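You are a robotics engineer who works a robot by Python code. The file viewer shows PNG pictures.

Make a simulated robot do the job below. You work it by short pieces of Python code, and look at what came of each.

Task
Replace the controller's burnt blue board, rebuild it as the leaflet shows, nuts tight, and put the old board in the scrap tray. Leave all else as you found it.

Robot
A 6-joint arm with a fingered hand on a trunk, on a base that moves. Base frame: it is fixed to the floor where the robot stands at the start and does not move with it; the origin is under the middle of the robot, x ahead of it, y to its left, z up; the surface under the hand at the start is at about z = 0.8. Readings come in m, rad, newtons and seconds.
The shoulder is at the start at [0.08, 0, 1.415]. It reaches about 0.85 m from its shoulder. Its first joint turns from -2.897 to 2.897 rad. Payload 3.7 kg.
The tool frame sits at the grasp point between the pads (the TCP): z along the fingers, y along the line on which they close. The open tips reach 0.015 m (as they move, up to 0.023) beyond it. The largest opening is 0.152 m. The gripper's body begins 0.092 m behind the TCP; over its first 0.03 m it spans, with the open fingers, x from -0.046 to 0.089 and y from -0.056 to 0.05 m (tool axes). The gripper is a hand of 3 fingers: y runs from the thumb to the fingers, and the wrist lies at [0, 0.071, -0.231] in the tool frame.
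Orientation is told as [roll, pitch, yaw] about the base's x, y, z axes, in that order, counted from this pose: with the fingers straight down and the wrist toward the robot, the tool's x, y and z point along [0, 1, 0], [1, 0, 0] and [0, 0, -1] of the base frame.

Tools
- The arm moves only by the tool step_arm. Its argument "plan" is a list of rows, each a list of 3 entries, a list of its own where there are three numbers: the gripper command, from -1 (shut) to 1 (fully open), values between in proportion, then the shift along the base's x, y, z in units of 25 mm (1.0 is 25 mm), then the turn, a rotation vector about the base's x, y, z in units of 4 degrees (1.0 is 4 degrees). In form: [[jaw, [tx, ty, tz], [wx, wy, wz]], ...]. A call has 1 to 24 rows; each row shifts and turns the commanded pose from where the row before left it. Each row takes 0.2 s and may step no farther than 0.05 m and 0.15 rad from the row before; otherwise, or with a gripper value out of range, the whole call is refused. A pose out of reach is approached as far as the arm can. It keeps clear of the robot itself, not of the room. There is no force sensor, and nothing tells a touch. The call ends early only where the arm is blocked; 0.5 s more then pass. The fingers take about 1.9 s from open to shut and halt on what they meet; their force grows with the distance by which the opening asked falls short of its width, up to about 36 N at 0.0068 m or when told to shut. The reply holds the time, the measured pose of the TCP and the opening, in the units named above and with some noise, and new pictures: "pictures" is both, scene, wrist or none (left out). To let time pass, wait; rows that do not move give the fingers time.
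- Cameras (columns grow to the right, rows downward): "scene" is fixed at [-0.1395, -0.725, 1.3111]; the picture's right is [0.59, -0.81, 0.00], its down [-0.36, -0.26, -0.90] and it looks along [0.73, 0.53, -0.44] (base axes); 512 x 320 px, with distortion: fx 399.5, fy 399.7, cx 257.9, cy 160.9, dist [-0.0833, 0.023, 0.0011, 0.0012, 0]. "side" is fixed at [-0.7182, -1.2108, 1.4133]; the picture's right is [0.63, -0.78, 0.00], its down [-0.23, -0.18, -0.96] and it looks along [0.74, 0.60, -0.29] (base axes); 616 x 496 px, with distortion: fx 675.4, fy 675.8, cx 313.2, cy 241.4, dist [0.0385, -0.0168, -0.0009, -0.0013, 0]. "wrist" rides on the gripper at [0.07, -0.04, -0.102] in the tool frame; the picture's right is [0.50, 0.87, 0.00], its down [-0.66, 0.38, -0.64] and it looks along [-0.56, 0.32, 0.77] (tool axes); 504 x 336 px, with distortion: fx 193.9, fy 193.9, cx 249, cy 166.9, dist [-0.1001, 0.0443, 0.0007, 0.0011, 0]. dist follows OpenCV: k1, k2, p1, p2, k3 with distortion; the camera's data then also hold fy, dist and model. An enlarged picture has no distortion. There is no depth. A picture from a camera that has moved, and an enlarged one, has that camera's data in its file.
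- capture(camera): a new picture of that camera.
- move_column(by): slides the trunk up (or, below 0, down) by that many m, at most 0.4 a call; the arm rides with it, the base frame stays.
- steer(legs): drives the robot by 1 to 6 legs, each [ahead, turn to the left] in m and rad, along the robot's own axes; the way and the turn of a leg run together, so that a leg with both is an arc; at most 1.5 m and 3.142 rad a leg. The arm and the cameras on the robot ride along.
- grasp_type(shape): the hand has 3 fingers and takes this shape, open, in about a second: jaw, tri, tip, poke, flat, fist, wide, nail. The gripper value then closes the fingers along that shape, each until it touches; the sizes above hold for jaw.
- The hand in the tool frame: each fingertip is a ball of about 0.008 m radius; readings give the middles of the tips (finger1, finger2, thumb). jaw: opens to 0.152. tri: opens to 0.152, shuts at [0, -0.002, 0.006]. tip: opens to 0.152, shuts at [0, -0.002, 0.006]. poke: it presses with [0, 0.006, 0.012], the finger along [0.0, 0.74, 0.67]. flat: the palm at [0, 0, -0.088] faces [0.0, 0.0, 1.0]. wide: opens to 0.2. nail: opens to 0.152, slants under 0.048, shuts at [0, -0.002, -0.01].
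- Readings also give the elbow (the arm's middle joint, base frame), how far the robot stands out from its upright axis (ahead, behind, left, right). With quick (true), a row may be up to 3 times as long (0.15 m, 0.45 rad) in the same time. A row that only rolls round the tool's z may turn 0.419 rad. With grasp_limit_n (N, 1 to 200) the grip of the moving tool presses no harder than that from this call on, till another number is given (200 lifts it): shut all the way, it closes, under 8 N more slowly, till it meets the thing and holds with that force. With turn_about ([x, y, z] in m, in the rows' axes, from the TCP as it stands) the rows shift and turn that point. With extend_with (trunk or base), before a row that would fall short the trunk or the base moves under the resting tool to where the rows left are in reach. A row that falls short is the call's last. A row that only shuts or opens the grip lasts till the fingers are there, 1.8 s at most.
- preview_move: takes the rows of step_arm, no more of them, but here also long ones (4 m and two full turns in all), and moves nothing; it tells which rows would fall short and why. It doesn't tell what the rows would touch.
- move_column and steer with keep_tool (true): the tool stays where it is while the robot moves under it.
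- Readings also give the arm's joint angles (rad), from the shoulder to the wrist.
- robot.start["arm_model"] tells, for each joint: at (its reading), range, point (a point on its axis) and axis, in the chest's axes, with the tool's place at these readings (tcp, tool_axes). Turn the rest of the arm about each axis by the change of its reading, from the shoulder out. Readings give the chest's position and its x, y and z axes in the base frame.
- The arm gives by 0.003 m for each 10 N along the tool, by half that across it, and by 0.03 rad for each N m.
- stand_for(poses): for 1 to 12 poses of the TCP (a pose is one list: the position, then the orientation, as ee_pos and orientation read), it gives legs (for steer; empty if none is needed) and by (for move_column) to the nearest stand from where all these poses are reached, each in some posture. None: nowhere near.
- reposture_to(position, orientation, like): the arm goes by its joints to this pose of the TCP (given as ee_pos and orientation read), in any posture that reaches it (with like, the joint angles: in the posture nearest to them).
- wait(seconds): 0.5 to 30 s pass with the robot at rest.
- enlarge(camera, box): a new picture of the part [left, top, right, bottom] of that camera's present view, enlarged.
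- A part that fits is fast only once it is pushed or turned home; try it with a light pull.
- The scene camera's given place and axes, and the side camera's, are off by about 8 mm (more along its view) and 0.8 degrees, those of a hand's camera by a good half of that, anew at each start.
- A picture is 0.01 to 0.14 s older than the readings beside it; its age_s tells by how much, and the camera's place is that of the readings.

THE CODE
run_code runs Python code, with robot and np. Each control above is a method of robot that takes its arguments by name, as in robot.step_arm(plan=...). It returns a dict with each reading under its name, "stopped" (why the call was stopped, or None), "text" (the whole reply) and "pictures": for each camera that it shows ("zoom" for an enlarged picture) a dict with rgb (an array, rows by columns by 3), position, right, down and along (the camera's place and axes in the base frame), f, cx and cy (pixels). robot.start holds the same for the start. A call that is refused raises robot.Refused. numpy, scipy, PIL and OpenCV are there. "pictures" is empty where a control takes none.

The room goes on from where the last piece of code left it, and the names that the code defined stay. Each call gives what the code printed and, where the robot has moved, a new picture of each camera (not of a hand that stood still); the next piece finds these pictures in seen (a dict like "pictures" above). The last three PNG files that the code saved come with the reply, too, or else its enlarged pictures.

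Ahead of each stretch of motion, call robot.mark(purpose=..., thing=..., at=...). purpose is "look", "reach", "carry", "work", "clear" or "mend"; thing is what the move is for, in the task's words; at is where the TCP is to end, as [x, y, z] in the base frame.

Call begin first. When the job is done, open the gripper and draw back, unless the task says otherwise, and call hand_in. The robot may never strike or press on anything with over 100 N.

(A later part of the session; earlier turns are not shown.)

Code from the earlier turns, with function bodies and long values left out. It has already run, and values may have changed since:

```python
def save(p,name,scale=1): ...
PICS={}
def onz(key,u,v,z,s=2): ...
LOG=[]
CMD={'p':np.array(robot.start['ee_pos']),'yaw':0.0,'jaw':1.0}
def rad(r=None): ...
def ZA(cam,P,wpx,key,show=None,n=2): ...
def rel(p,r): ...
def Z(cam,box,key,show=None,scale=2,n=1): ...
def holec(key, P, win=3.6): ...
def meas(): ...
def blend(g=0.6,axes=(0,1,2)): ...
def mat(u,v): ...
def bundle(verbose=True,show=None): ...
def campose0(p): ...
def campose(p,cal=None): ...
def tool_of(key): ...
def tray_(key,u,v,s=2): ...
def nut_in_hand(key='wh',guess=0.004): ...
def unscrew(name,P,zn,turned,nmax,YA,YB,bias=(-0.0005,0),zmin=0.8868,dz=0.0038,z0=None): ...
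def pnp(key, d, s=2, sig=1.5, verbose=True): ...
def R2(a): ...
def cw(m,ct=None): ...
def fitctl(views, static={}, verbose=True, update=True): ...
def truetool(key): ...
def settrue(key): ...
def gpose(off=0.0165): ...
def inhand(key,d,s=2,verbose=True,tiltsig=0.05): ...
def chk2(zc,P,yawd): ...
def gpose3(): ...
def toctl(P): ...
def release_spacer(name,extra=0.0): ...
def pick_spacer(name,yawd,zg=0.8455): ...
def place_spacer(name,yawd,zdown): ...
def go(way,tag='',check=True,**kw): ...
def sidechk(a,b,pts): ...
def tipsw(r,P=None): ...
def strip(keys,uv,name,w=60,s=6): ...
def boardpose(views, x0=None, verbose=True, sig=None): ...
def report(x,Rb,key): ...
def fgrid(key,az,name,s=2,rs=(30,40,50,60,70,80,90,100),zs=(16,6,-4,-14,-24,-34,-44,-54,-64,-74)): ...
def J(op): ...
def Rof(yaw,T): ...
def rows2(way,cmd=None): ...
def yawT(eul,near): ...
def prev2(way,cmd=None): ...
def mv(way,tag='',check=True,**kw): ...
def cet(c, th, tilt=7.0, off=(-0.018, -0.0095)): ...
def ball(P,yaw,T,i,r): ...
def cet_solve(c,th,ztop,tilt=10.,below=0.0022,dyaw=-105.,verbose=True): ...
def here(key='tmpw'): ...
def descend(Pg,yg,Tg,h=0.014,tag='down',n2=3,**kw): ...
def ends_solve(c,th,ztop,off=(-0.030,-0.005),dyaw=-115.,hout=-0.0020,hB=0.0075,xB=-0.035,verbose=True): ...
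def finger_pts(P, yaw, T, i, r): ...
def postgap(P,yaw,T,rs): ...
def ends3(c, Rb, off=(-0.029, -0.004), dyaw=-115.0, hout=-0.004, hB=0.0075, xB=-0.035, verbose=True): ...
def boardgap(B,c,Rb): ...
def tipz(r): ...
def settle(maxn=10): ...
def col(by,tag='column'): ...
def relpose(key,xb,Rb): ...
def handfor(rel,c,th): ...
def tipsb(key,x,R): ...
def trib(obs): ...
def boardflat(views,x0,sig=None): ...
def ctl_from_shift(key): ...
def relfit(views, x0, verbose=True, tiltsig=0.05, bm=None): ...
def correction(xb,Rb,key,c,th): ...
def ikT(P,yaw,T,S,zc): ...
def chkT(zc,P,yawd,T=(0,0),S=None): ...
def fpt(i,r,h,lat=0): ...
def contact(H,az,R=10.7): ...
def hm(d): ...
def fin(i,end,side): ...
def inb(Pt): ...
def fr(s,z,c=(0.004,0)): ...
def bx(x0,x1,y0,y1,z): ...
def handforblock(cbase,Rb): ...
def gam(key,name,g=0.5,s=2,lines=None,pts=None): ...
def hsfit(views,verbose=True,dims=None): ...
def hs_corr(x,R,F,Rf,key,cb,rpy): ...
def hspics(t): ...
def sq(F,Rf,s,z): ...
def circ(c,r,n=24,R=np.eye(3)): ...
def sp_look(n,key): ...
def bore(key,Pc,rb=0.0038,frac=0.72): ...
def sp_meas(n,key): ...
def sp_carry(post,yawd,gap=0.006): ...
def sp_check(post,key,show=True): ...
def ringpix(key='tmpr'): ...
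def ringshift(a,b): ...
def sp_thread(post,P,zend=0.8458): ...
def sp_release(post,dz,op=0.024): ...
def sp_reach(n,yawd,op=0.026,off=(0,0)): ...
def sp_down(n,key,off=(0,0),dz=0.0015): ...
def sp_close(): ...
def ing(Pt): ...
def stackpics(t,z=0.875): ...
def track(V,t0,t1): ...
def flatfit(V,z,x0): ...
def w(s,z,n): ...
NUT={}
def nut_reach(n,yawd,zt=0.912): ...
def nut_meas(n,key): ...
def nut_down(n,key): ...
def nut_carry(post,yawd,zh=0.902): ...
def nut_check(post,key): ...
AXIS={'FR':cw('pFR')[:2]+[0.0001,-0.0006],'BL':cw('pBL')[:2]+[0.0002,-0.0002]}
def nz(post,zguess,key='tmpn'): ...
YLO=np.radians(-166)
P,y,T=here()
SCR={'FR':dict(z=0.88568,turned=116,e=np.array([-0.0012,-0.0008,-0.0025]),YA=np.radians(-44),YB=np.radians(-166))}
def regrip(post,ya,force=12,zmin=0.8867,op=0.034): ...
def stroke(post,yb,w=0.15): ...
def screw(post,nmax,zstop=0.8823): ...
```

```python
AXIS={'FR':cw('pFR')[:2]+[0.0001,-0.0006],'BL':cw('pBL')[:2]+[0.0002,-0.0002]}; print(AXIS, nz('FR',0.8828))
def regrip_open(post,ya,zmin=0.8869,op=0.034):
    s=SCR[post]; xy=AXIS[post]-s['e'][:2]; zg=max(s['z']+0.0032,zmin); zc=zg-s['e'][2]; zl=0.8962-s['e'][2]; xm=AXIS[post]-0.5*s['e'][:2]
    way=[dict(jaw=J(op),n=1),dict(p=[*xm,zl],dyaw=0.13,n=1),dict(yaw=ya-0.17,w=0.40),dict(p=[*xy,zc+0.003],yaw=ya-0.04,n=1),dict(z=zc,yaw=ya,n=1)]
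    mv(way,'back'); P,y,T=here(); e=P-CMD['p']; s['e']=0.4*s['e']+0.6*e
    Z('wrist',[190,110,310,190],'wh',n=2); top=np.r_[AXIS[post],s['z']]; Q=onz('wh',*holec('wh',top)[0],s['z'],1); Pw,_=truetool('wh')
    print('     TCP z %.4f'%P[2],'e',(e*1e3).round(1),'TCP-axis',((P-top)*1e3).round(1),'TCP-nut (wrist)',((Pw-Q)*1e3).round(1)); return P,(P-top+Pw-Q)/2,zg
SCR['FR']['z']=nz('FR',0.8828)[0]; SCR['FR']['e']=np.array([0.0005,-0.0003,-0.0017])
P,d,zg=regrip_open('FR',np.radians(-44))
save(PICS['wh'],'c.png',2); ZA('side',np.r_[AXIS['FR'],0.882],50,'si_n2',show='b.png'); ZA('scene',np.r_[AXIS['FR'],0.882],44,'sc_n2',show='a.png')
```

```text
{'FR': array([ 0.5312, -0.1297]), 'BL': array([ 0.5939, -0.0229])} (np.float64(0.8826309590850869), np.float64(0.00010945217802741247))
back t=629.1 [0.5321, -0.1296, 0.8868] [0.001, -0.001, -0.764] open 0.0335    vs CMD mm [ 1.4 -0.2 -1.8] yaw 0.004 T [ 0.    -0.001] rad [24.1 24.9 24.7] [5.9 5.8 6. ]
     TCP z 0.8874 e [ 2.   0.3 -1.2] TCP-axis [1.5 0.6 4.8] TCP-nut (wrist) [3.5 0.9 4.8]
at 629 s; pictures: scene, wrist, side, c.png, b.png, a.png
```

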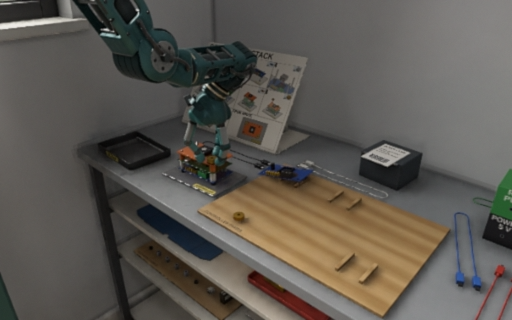

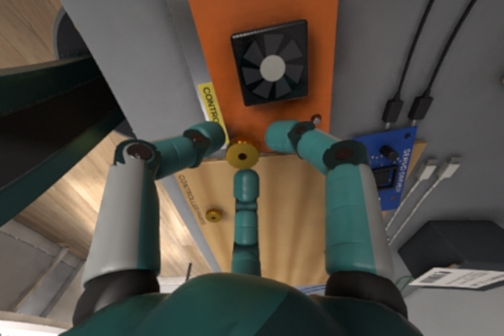

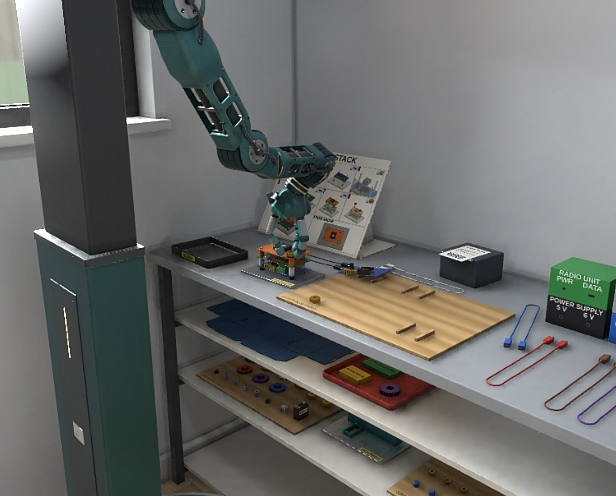

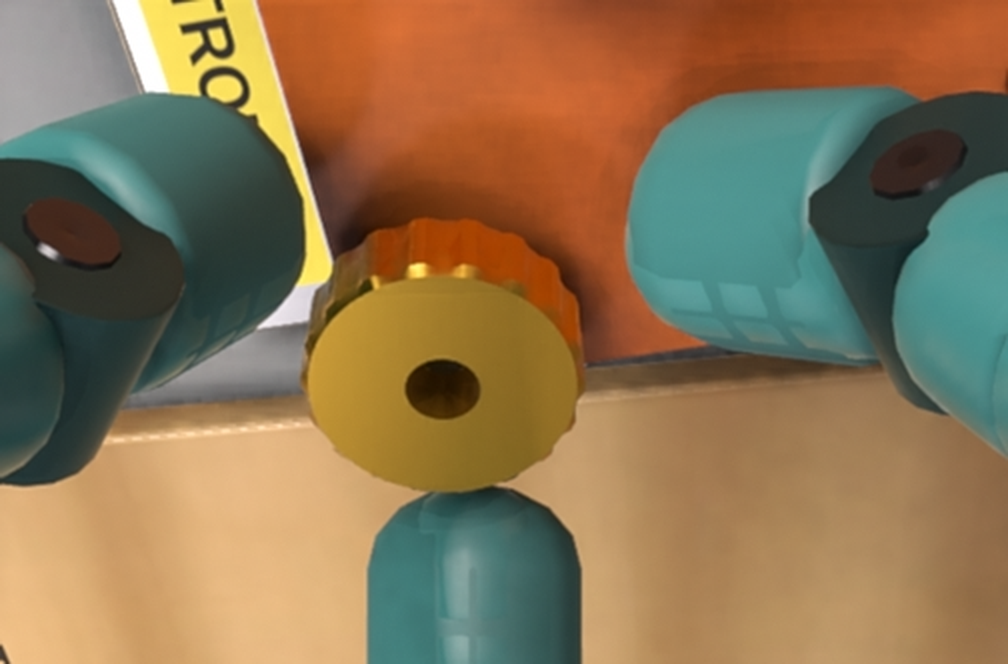

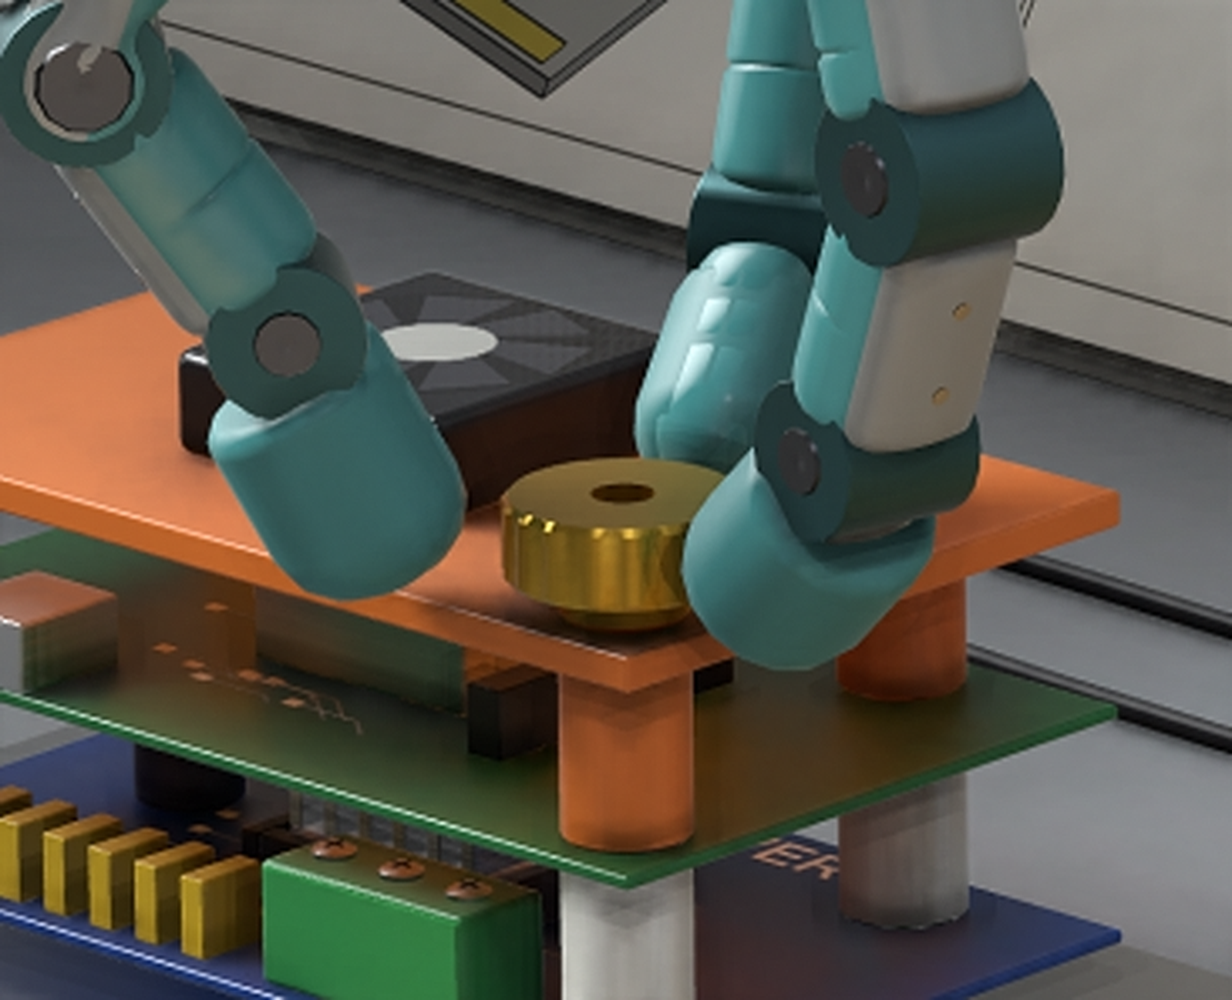

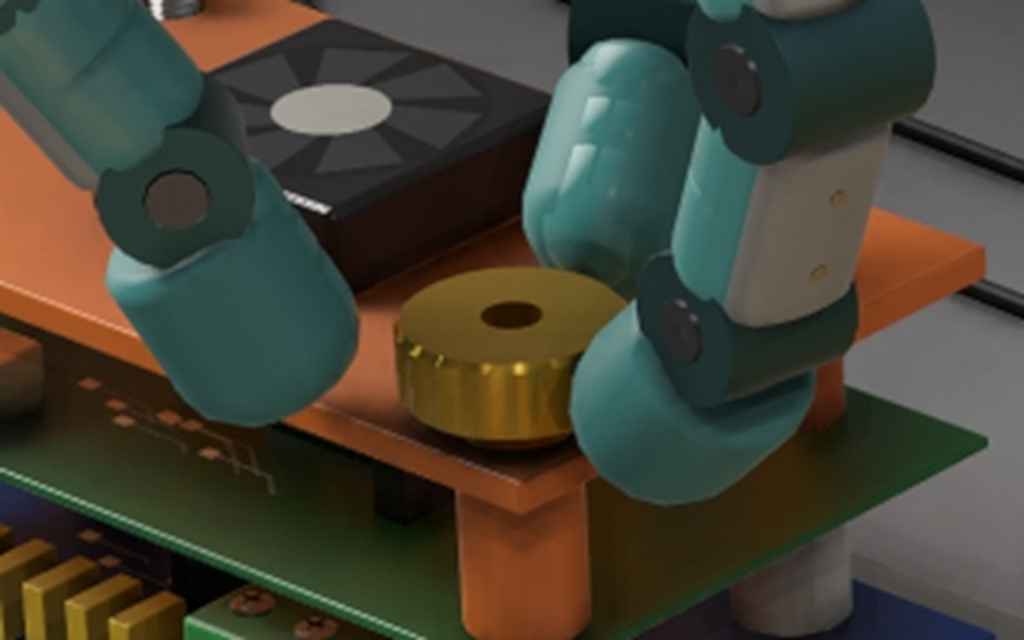

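```python
print([(r['clock'],r['robot x, y, heading'],r['chest position'][2]) for t,r in LOG[-22:] if t in('regrip','back')])
def nut_rel(post):
    s=SCR[post]; Z('wrist',[190,110,310,190],'wh',n=2); Pw,_=truetool('wh')
    ih=nut_in_hand(); p=PICS['wh']; o,R=campose(p); ot,Rt=tool_of('wh'); Pq=o+R@(Rt.T@np.r_[ih/1e3-ot])
    Q=onz('wh',*holec('wh',Pq)[0],s['z'],1); Pw,_=truetool('wh'); d=Pw-Q
    print('     TCP-nut (wrist)',(d*1e3).round(1),'in hand',ih); return d,ih
r=mv([dict(dp=[-0.0033,-0.0003,-0.0005],n=1)],'centre')
d,ih=nut_rel('FR'); save(PICS['wh'],'c.png',2)
```

```text
[(558.8, [0.0743, -0.1545, -0.172], 1.4694), (566.6, [0.0743, -0.1545, -0.172], 1.468), (574.9, [0.0743, -0.1545, -0.172], 1.468), (582.5, [0.0743, -0.1545, -0.172], 1.468), (590.3, [0.0743, -0.1545, -0.172], 1.47), (598.0, [0.0743, -0.1545, -0.172], 1.4688), (606.1, [0.0743, -0.1545, -0.172], 1.4699), (614.2, [0.0743, -0.1545, -0.172], 1.4686), (622.2, [0.0743, -0.1545, -0.172], 1.4692), (629.1, [0.0743, -0.1545, -0.172], 1.4685)]
centre t=629.7 [0.53, -0.1295, 0.8863] [-0.002, 0.0, -0.766] open 0.0335    vs CMD mm [ 2.6  0.2 -1.8] yaw 0.002 T [-0.001  0.001] rad [24.1 24.9 24.7] [5.9 5.8 6. ]
     TCP-nut (wrist) [-0.1  0.4  4.1] in hand [0.1 0.2 3.5]
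at 630 s; pictures: scene, wrist, side, c.png
```

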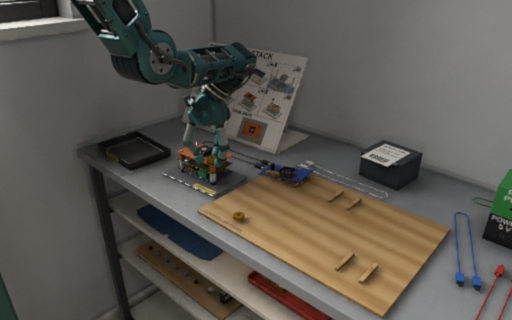

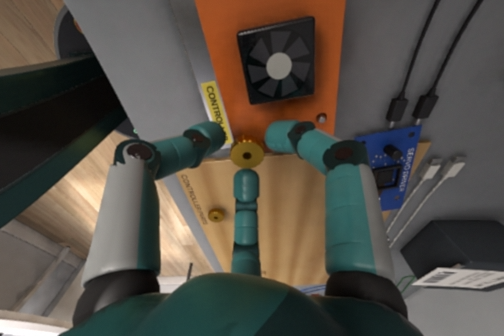

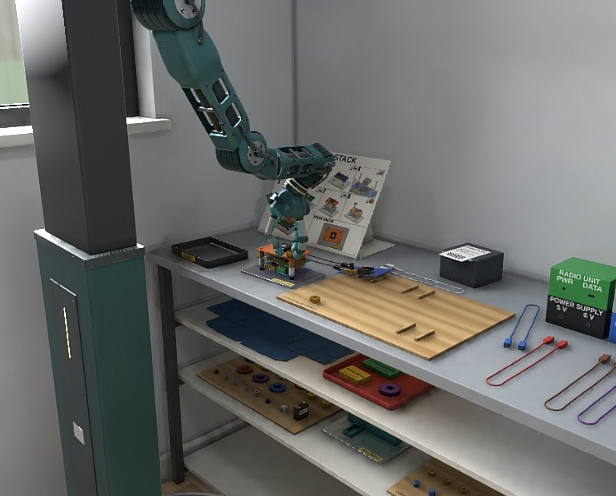

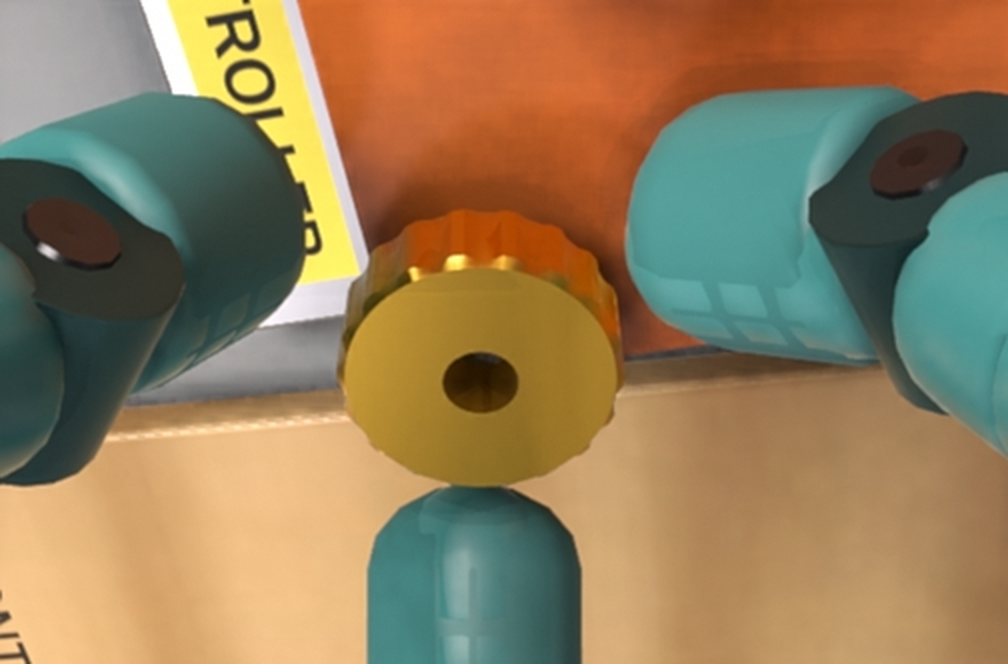

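```python
def stroke2(post,yb,xy,w=0.15,dz=0):
    s=SCR[post]; d=CMD['yaw']-yb
    mv([dict(p=[*xy,CMD['p'][2]+dz],yaw=yb,w=w,ease=True)],'stroke')
    z1,l=nz(post,s['z']-0.0003); s['turned']+=round(np.degrees(d)); drop=s['z']-z1; s['z']=z1
    print('  == turned',s['turned'],'nut top %.2f drop %.2f (exp %.2f) lat %.2f'%(z1*1e3,drop*1e3,d/2/np.pi,l*1e3),nut_in_hand()); return drop,d/2/np.pi*1e-3
XC=CMD['p'].copy()
r=mv([dict(jaw=-1,n=1)],'close',grasp_limit_n=14); print(nut_in_hand())
stroke2('FR',np.radians(-166),AXIS['FR']+[-0.001,0.0008])
Z('side',[235,222,338,305],'si_c15'); ctl_from_shift('si_c15'); save(PICS['tmpn'],'b.png',2); save(PICS['wh'],'c.png',2)
```

```text
close t=631.0 [0.53, -0.1299, 0.8858] [-0.002, 0.001, -0.767] open 0.02    vs CMD mm [ 2.6 -0.2 -2.3] yaw 0.001 T [-0.001  0.002] rad [18.3 17.9 17.4] [6.  5.8 6.3]
[0.1 0.1 3.5]
stroke t=634.7 [0.5325, -0.1283, 0.8855] [-0.001, 0.004, -2.896] open 0.0206    vs CMD mm [ 2.3  0.6 -2.6] yaw 0.001 T [ 0.002 -0.004] rad [18.3 17.9 16.2] [6.  5.8 5.5]
  == turned 1336 nut top 882.23 drop 0.40 (exp 0.34) lat 0.08 [0.7 1.2 3.3]
shift mm [0.8  0.86] deg 0.05 res [ 0.13  0.08  0.03 -0.04 -0.16  0.03]
at 635 s; pictures: scene, wrist, side, b.png, c.png
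```

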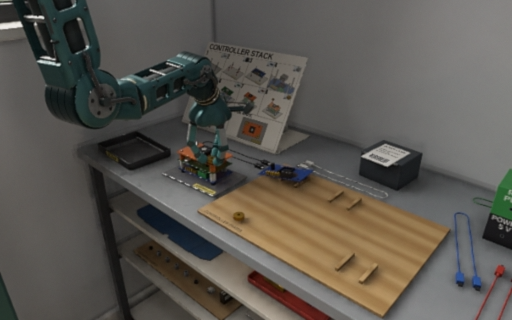

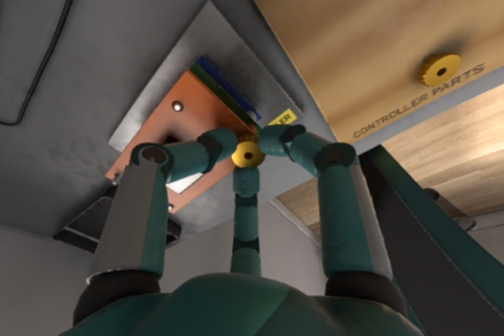

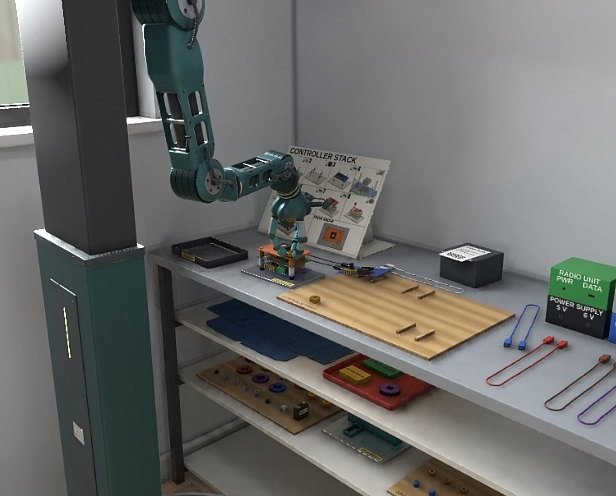

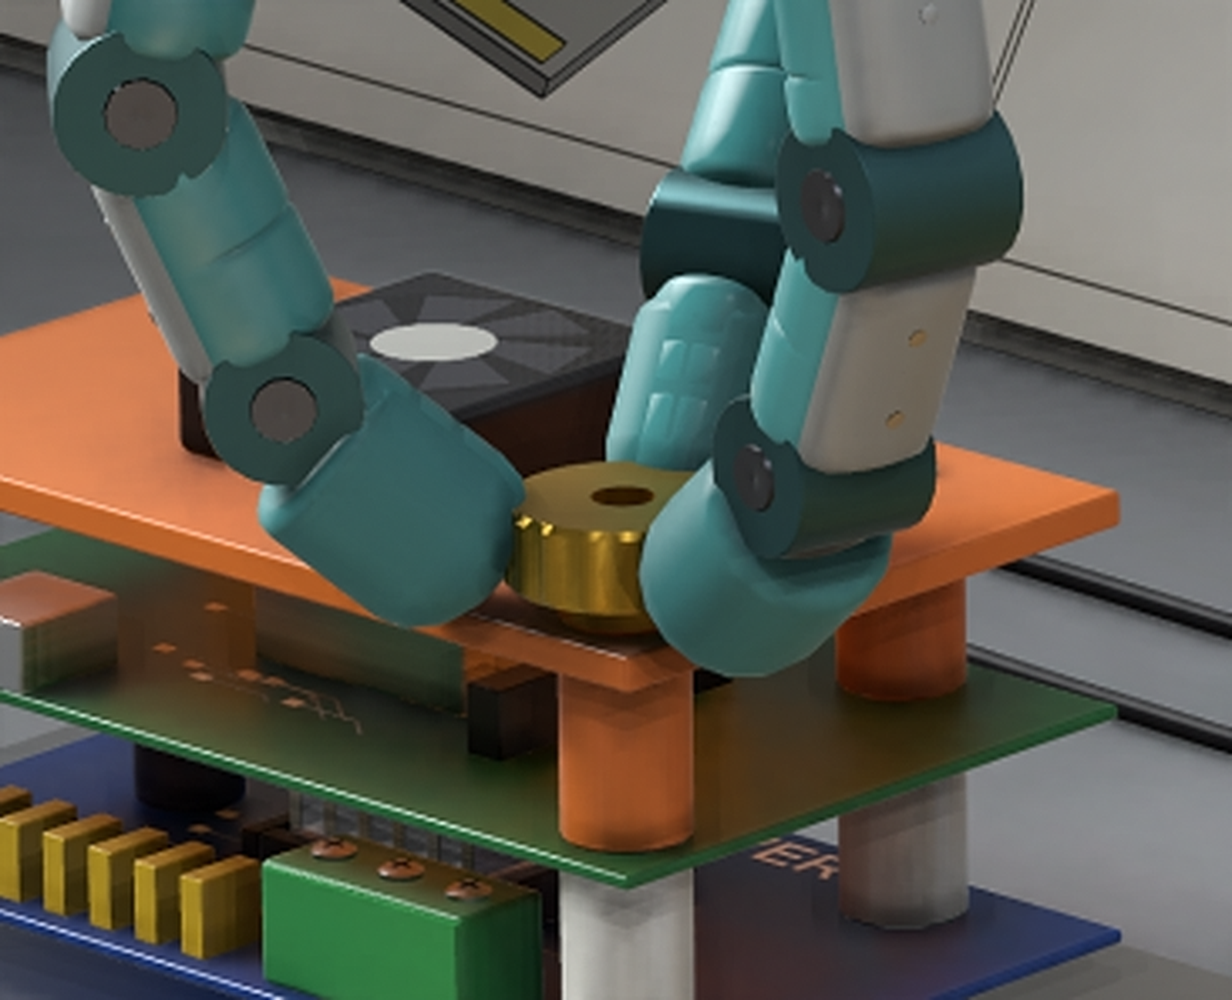

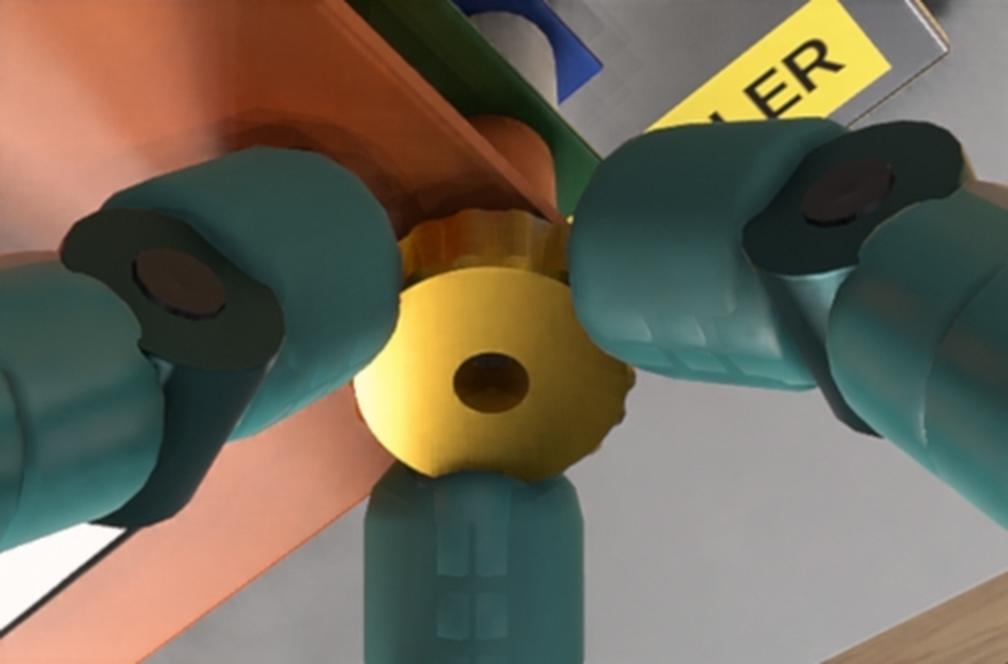

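```python
def regrip2(post,ya,force,op=0.034,tol=0.0011,zrel=0.0037,zmin=0.8860):
    s=SCR[post]; c=s['cmd']; zl=c[2]+max(0.004,0.8962-max(s['z']+zrel,zmin))
    way=[dict(jaw=J(op),n=1),dict(p=[c[0],c[1],zl],dyaw=0.13,n=1),dict(yaw=ya-0.17,w=0.40),dict(p=[c[0],c[1],c[2]+0.003],yaw=ya-0.04,n=1),dict(z=c[2],yaw=ya,n=1)]
    mv(way,'back'); d,ih=nut_rel(post); zt=max(zrel,zmin-s['z'])
    cor=-np.array([d[0],d[1],d[2]-zt]); 
    if np.hypot(*cor[:2])>tol or abs(cor[2])>0.0011:
        mv([dict(dp=cor*0.85,n=1),dict(jaw=-1,n=1)],'centre+close',grasp_limit_n=force); s['cmd']=CMD['p'].copy()
    else:
        mv([dict(jaw=-1,n=1)],'close',grasp_limit_n=force); s['cmd']=CMD['p']+cor*0.5
    ih=nut_in_hand(); print('     in hand',ih); return ih
SCR['FR']['cmd']=XC+[0,0,0.0003]
ih=regrip2('FR',np.radians(-44),16)
if rad()[0].mean()>16.3 and ih[2]<5.6:
    stroke2('FR',np.radians(-166),CMD['p'][:2]+[0.0008,0.0002])
Z('side',[235,222,338,305],'si_c16'); ctl_from_shift('si_c16'); save(PICS['tmpn'],'b.png',2); save(PICS['wh'],'c.png',2)
```

```text
back t=637.8 [0.5298, -0.1295, 0.8873] [-0.004, 0.004, -0.764] open 0.0326    vs CMD mm [ 2.4  0.2 -1.1] yaw 0.004 T [-0.     0.006] rad [25.2 24.2 25.3] [6.4 5.9 6.4]
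     TCP-nut (wrist) [-0.   1.2  4.2] in hand [0.2 0.3 2.7]
centre+close t=638.9 [0.5287, -0.1293, 0.8851] [-0.007, 0.002, -0.765] open 0.0182    vs CMD mm [ 1.3  1.4 -3. ] yaw 0.003 T [-0.004  0.006] rad [18.1 17.9 16.7] [5.8 6.1 5.5]
     in hand [0.2 0.4 3.3]
stroke t=643.3 [0.5324, -0.1291, 0.8863] [-0.002, 0.0, -2.886] open 0.018    vs CMD mm [ 4.2  1.4 -1.8] yaw 0.011 T [0.002 0.001] rad [18.1 17.9 16.7] [5.8 6.1 5.5]
  == turned 1458 nut top 881.91 drop 0.32 (exp 0.34) lat 0.07 [0.4 0.7 4.1]
shift mm [0.81 0.87] deg 0.05 res [ 0.13  0.07  0.03 -0.05 -0.16  0.03]
at 643 s; pictures: scene, wrist, side, b.png, c.png
```

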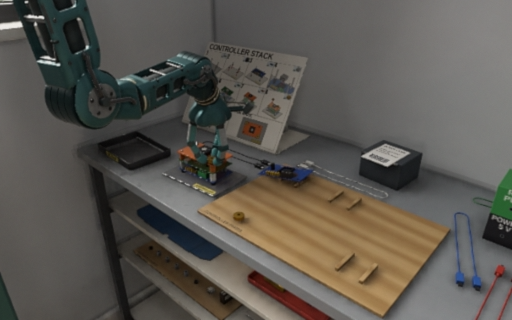

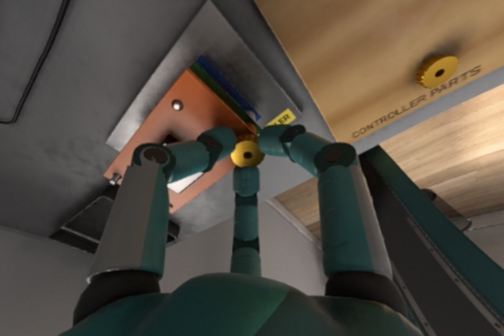

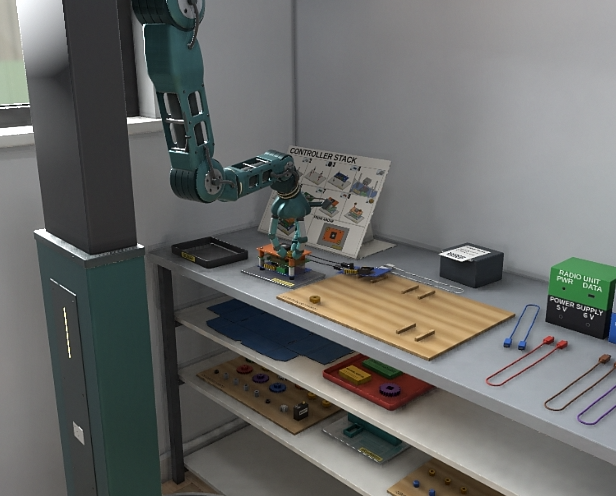

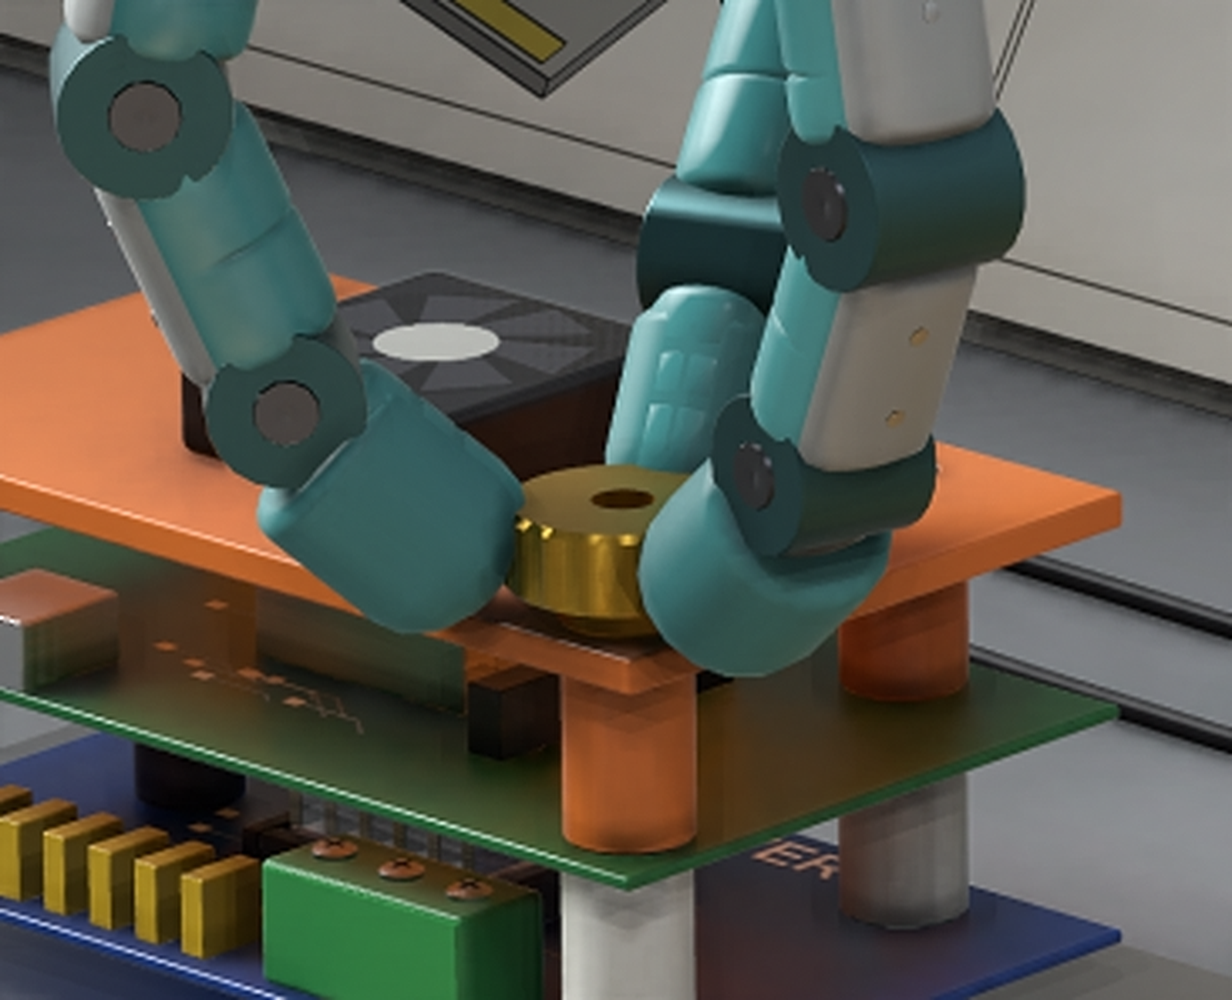

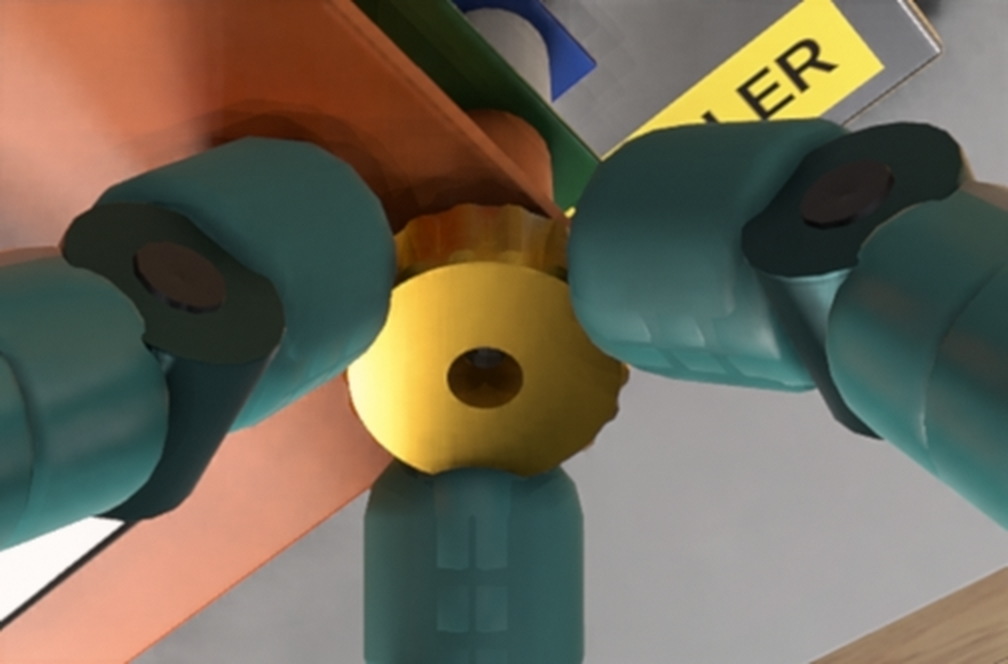

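```python
print(SCR, NUT, AXIS, CMD)
print(here())
```

```text
{'FR': {'z': np.float64(0.8819094574492361), 'turned': 1458, 'e': array([ 0.0014,  0.0001, -0.0014]), 'YA': np.float64(-0.767944870877505), 'YB': np.float64(-2.897246558310587), 'cmd': array([ 0.5274, -0.1307,  0.8881])}} {'n1': array([ 0.4522, -0.2127,  0.8209]), 'n2': array([ 0.4437, -0.2768,  0.8209])} {'FR': array([ 0.5312, -0.1297]), 'BL': array([ 0.5939, -0.0229])} {'p': array([ 0.5282, -0.1305,  0.8881]), 'yaw': np.float64(-2.897246558310587), 'jaw': -1, 'tilt': array([0., 0.]), 'T': array([0., 0.])}
(array([ 0.5315, -0.1295,  0.8864]), np.float64(-2.8857972471691125), array([0.0016, 0.0007]))
at 643 s; pictures: 1945_zoom.png
```

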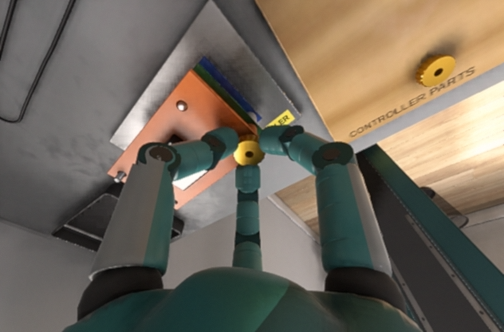

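```python
Z('side',[235,222,338,305],'ctl_t0',n=3); print(ctl_from_shift('ctl_t0'))
robot.mark(purpose='work',thing='tighten the front right nut',at=[0.5312,-0.1297,0.886])
regrip2('FR',np.radians(-70),18)
ZA('wrist',np.r_[AXIS['FR'],0.880],70,'wt0',show='a.png',n=2)
ZA('side',np.r_[AXIS['FR'],0.878],50,'st0',show='b.png',n=3)
```

```text
shift mm [0.81 0.87] deg 0.05 res [ 0.13  0.08  0.03 -0.05 -0.16  0.03]
None
back t=646.8 [0.5321, -0.1292, 0.8861] [0.003, 0.003, -1.216] open 0.0344    vs CMD mm [ 4.7  1.5 -2. ] yaw 0.006 T [ 0.004 -0.002] rad [26.  24.9 25.1] [5.5 6.2 5.4]
     TCP-nut (wrist) [1.3 0.2 4.4] in hand [-0.4 -0.7  3. ]
centre+close t=648.4 [0.5304, -0.1305, 0.8852] [0.001, 0.003, -1.218] open 0.0202    vs CMD mm [ 4.   0.4 -2.6] yaw 0.004 T [0.003 0.   ] rad [19.1 15.6 17.5] [6.3 6.1 6.3]
     in hand [-0.1 -0.1  4.8]
at 648 s; pictures: scene, wrist, side, a.png, b.png
```

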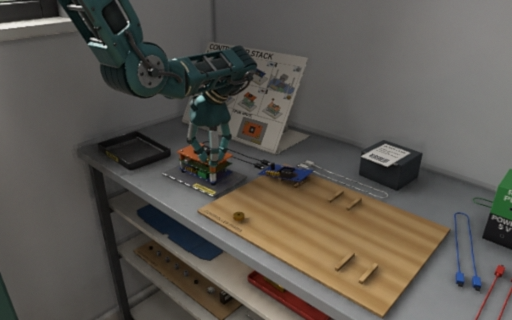

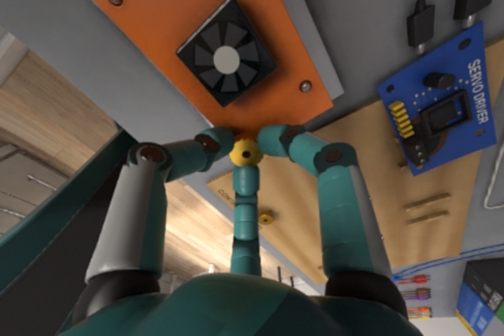

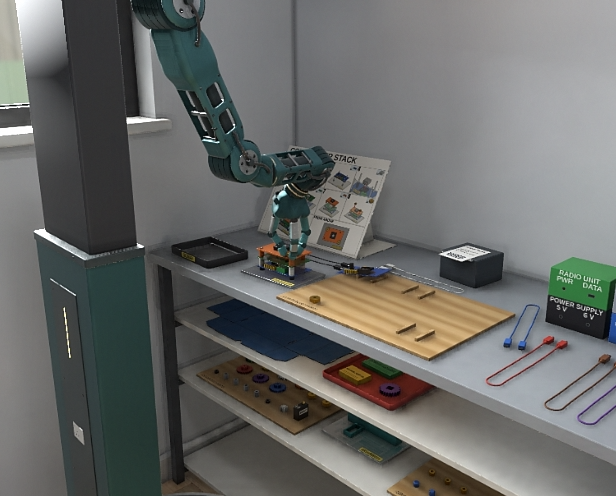

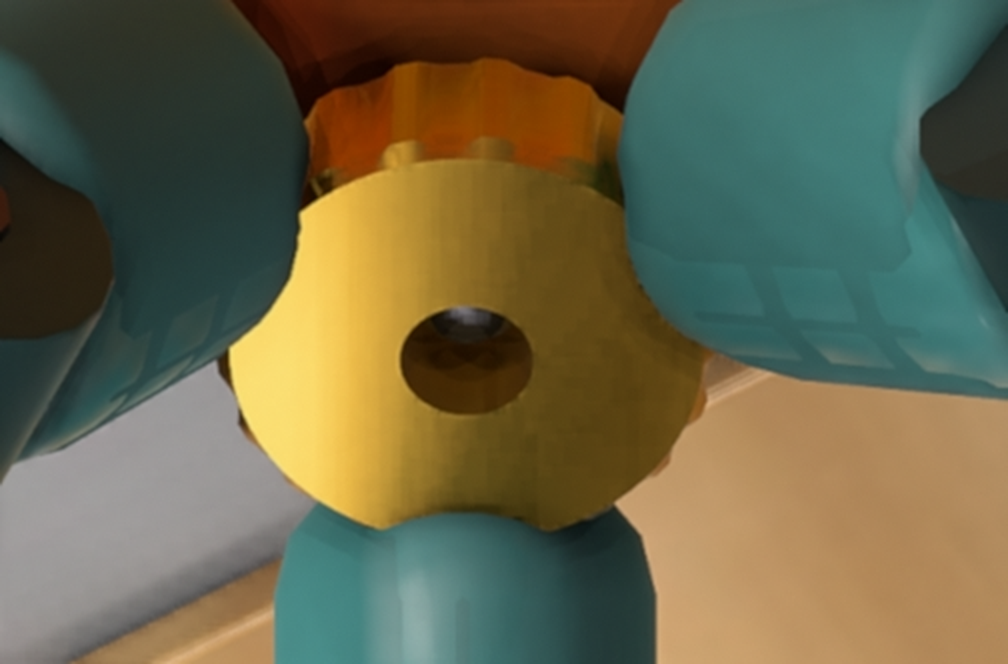

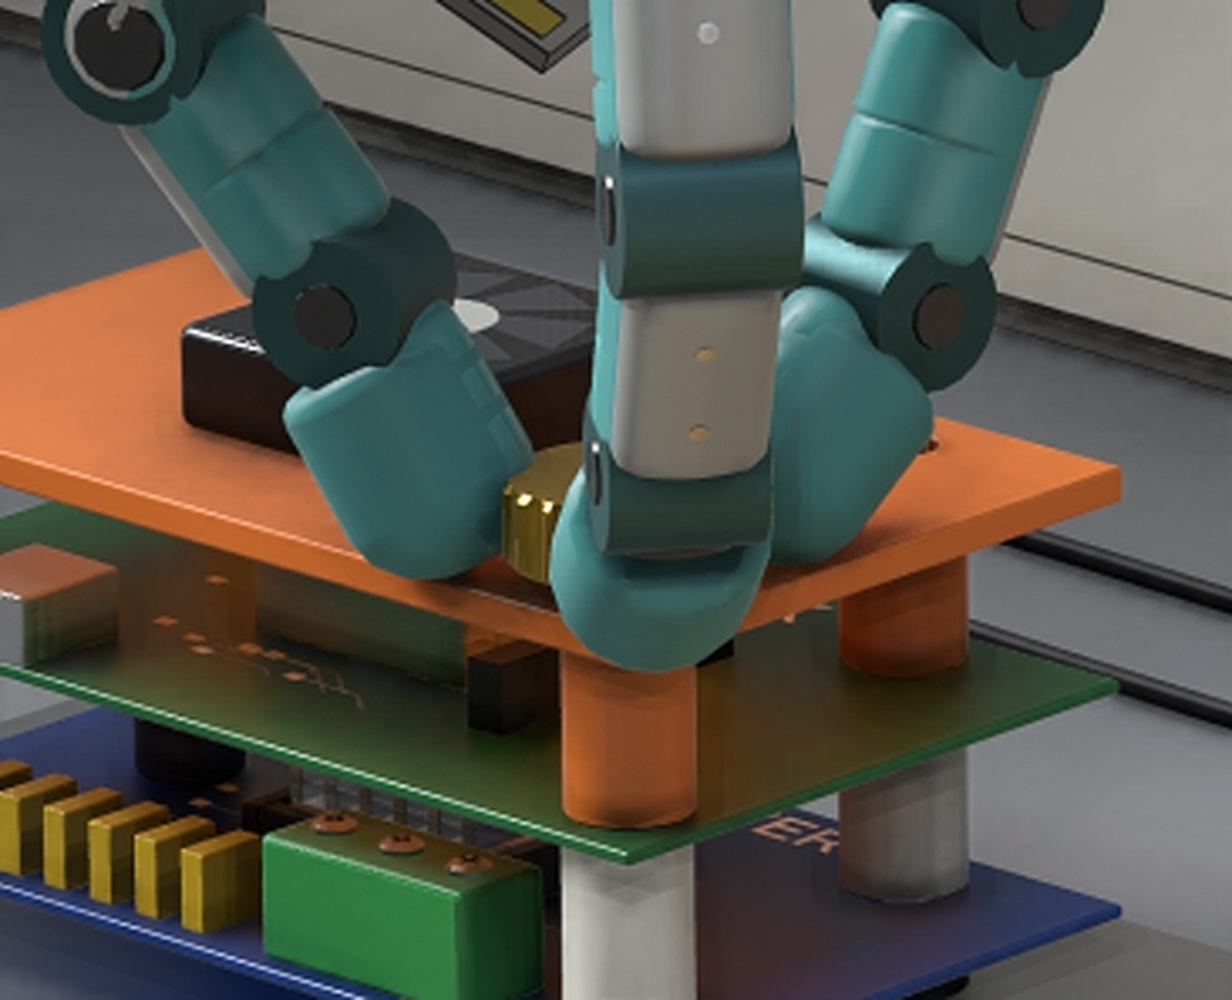

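```python
Z('wrist',[215,120,280,180],'wk0',n=3)
mv([dict(yaw=CMD['yaw']-np.radians(30),w=0.105,ease=True)],'tighten')
Z('wrist',[215,120,280,180],'wk1',n=3)
Z('side',[235,222,338,305],'ctl_t1',n=3); ctl_from_shift('ctl_t1')
ZA('side',np.r_[AXIS['FR'],0.878],50,'st1',show='b.png',n=3)
from PIL import Image
a=np.concatenate([PICS['wk0']['rgb'],PICS['wk1']['rgb']],1); Image.fromarray(a.astype(np.uint8)).resize((a.shape[1]*3//2,a.shape[0]*3//2),Image.LANCZOS).save('a.png'); print(a.shape)
print(here(), nut_in_hand())
```

```text
tighten t=650.3 [0.5302, -0.13, 0.8852] [0.001, 0.007, -1.738] open 0.0203    vs CMD mm [ 3.8  0.9 -2.6] yaw 0.007 T [ 0.007 -0.002] rad [19.1 15.6 17.5] [6.3 6.1 6.3]
shift mm [0.76 0.86] deg 0.06 res [ 0.18  0.06  0.06 -0.03 -0.25  0.04]
(332, 1008, 3)
(array([ 0.5291, -0.1304,  0.885 ]), np.float64(-1.737479935501483), array([ 0.0049, -0.0002])) [-0.2 -0.3  4.8]
at 650 s; pictures: scene, wrist, side, b.png, a.png
```

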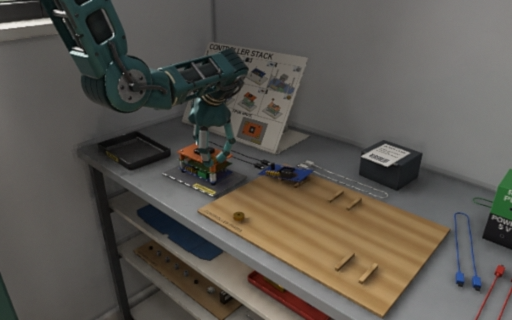

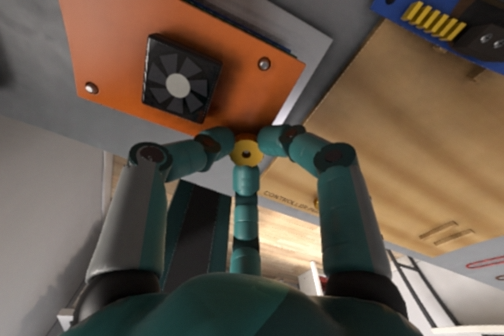

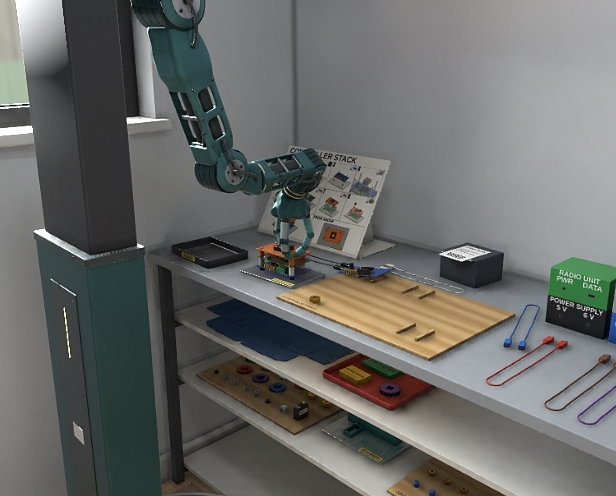

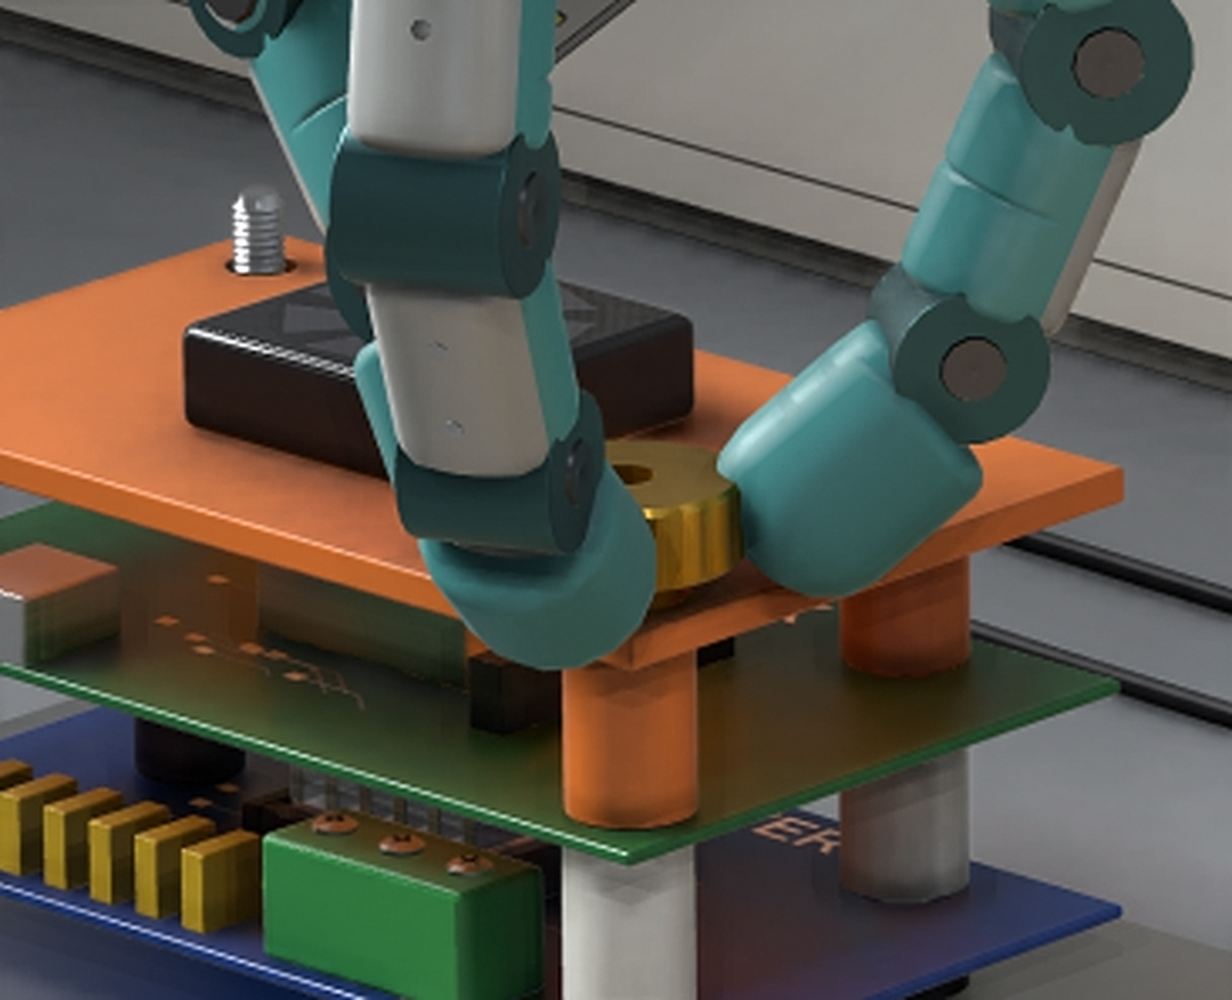

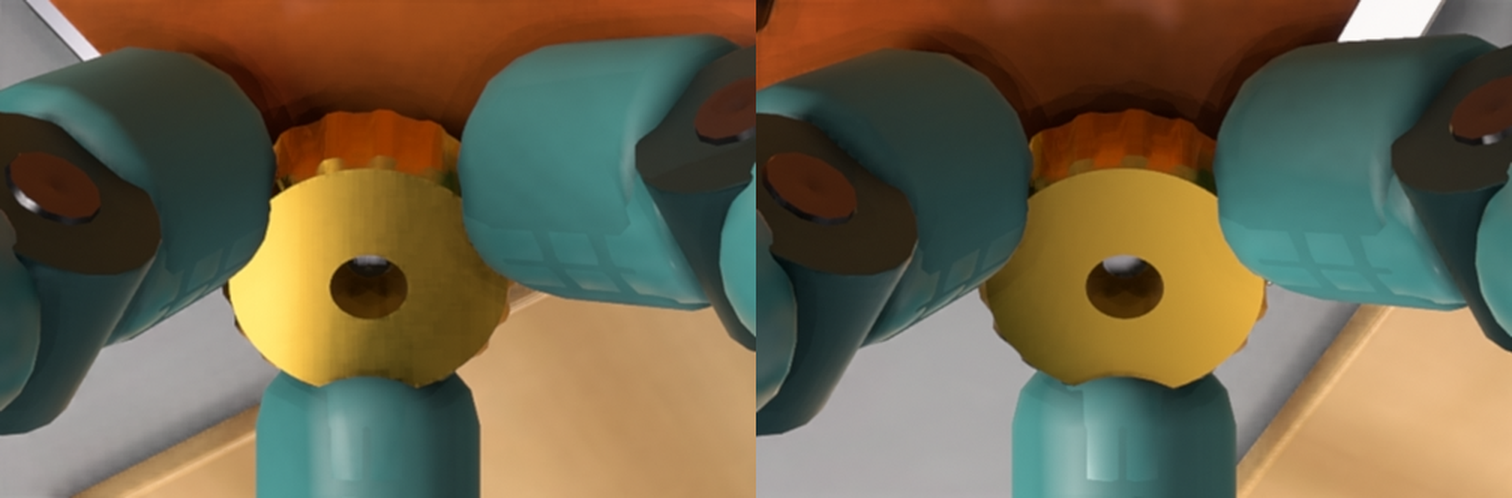

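```python
print(nz('FR',0.8818))
def tighten(post,deg,k,prev):
    mv([dict(yaw=CMD['yaw']-np.radians(deg),w=0.105,ease=True)],'tighten')
    Z('wrist',[215,120,280,180],k,n=3)
    Z('side',[235,222,338,305],'ctl_'+k,n=3); ctl_from_shift('ctl_'+k)
    print('top',nz(post,0.8818), nut_in_hand()); SCR[post]['turned']+=deg
    ZA('side',np.r_[AXIS[post],0.878],50,'s'+k,show='b.png',n=3)
    a=np.concatenate([PICS[prev]['rgb'],PICS[k]['rgb']],1); Image.fromarray(a.astype(np.uint8)).resize((a.shape[1]*3//2,a.shape[0]*3//2),Image.LANCZOS).save('a.png')
SCR['FR']['turned']+=30
tighten('FR',34,'wk2','wk1')
```

```text
(np.float64(0.881727456178929), np.float64(-0.0027827781499590257))
tighten t=652.2 [0.5301, -0.1297, 0.8848] [-0.007, -0.001, -2.332] open 0.0203    vs CMD mm [ 3.7  1.2 -3. ] yaw 0.007 T [0.004 0.006] rad [19.1 15.6 17.5] [6.3 6.1 6.3]
shift mm [0.81 0.87] deg 0.05 res [ 0.13  0.08  0.03 -0.05 -0.16  0.03]
top (np.float64(0.8817508850345619), np.float64(4.887587095156492e-05)) [-0.2 -0.3  5.7]
at 652 s; pictures: scene, wrist, side, b.png, a.png
```

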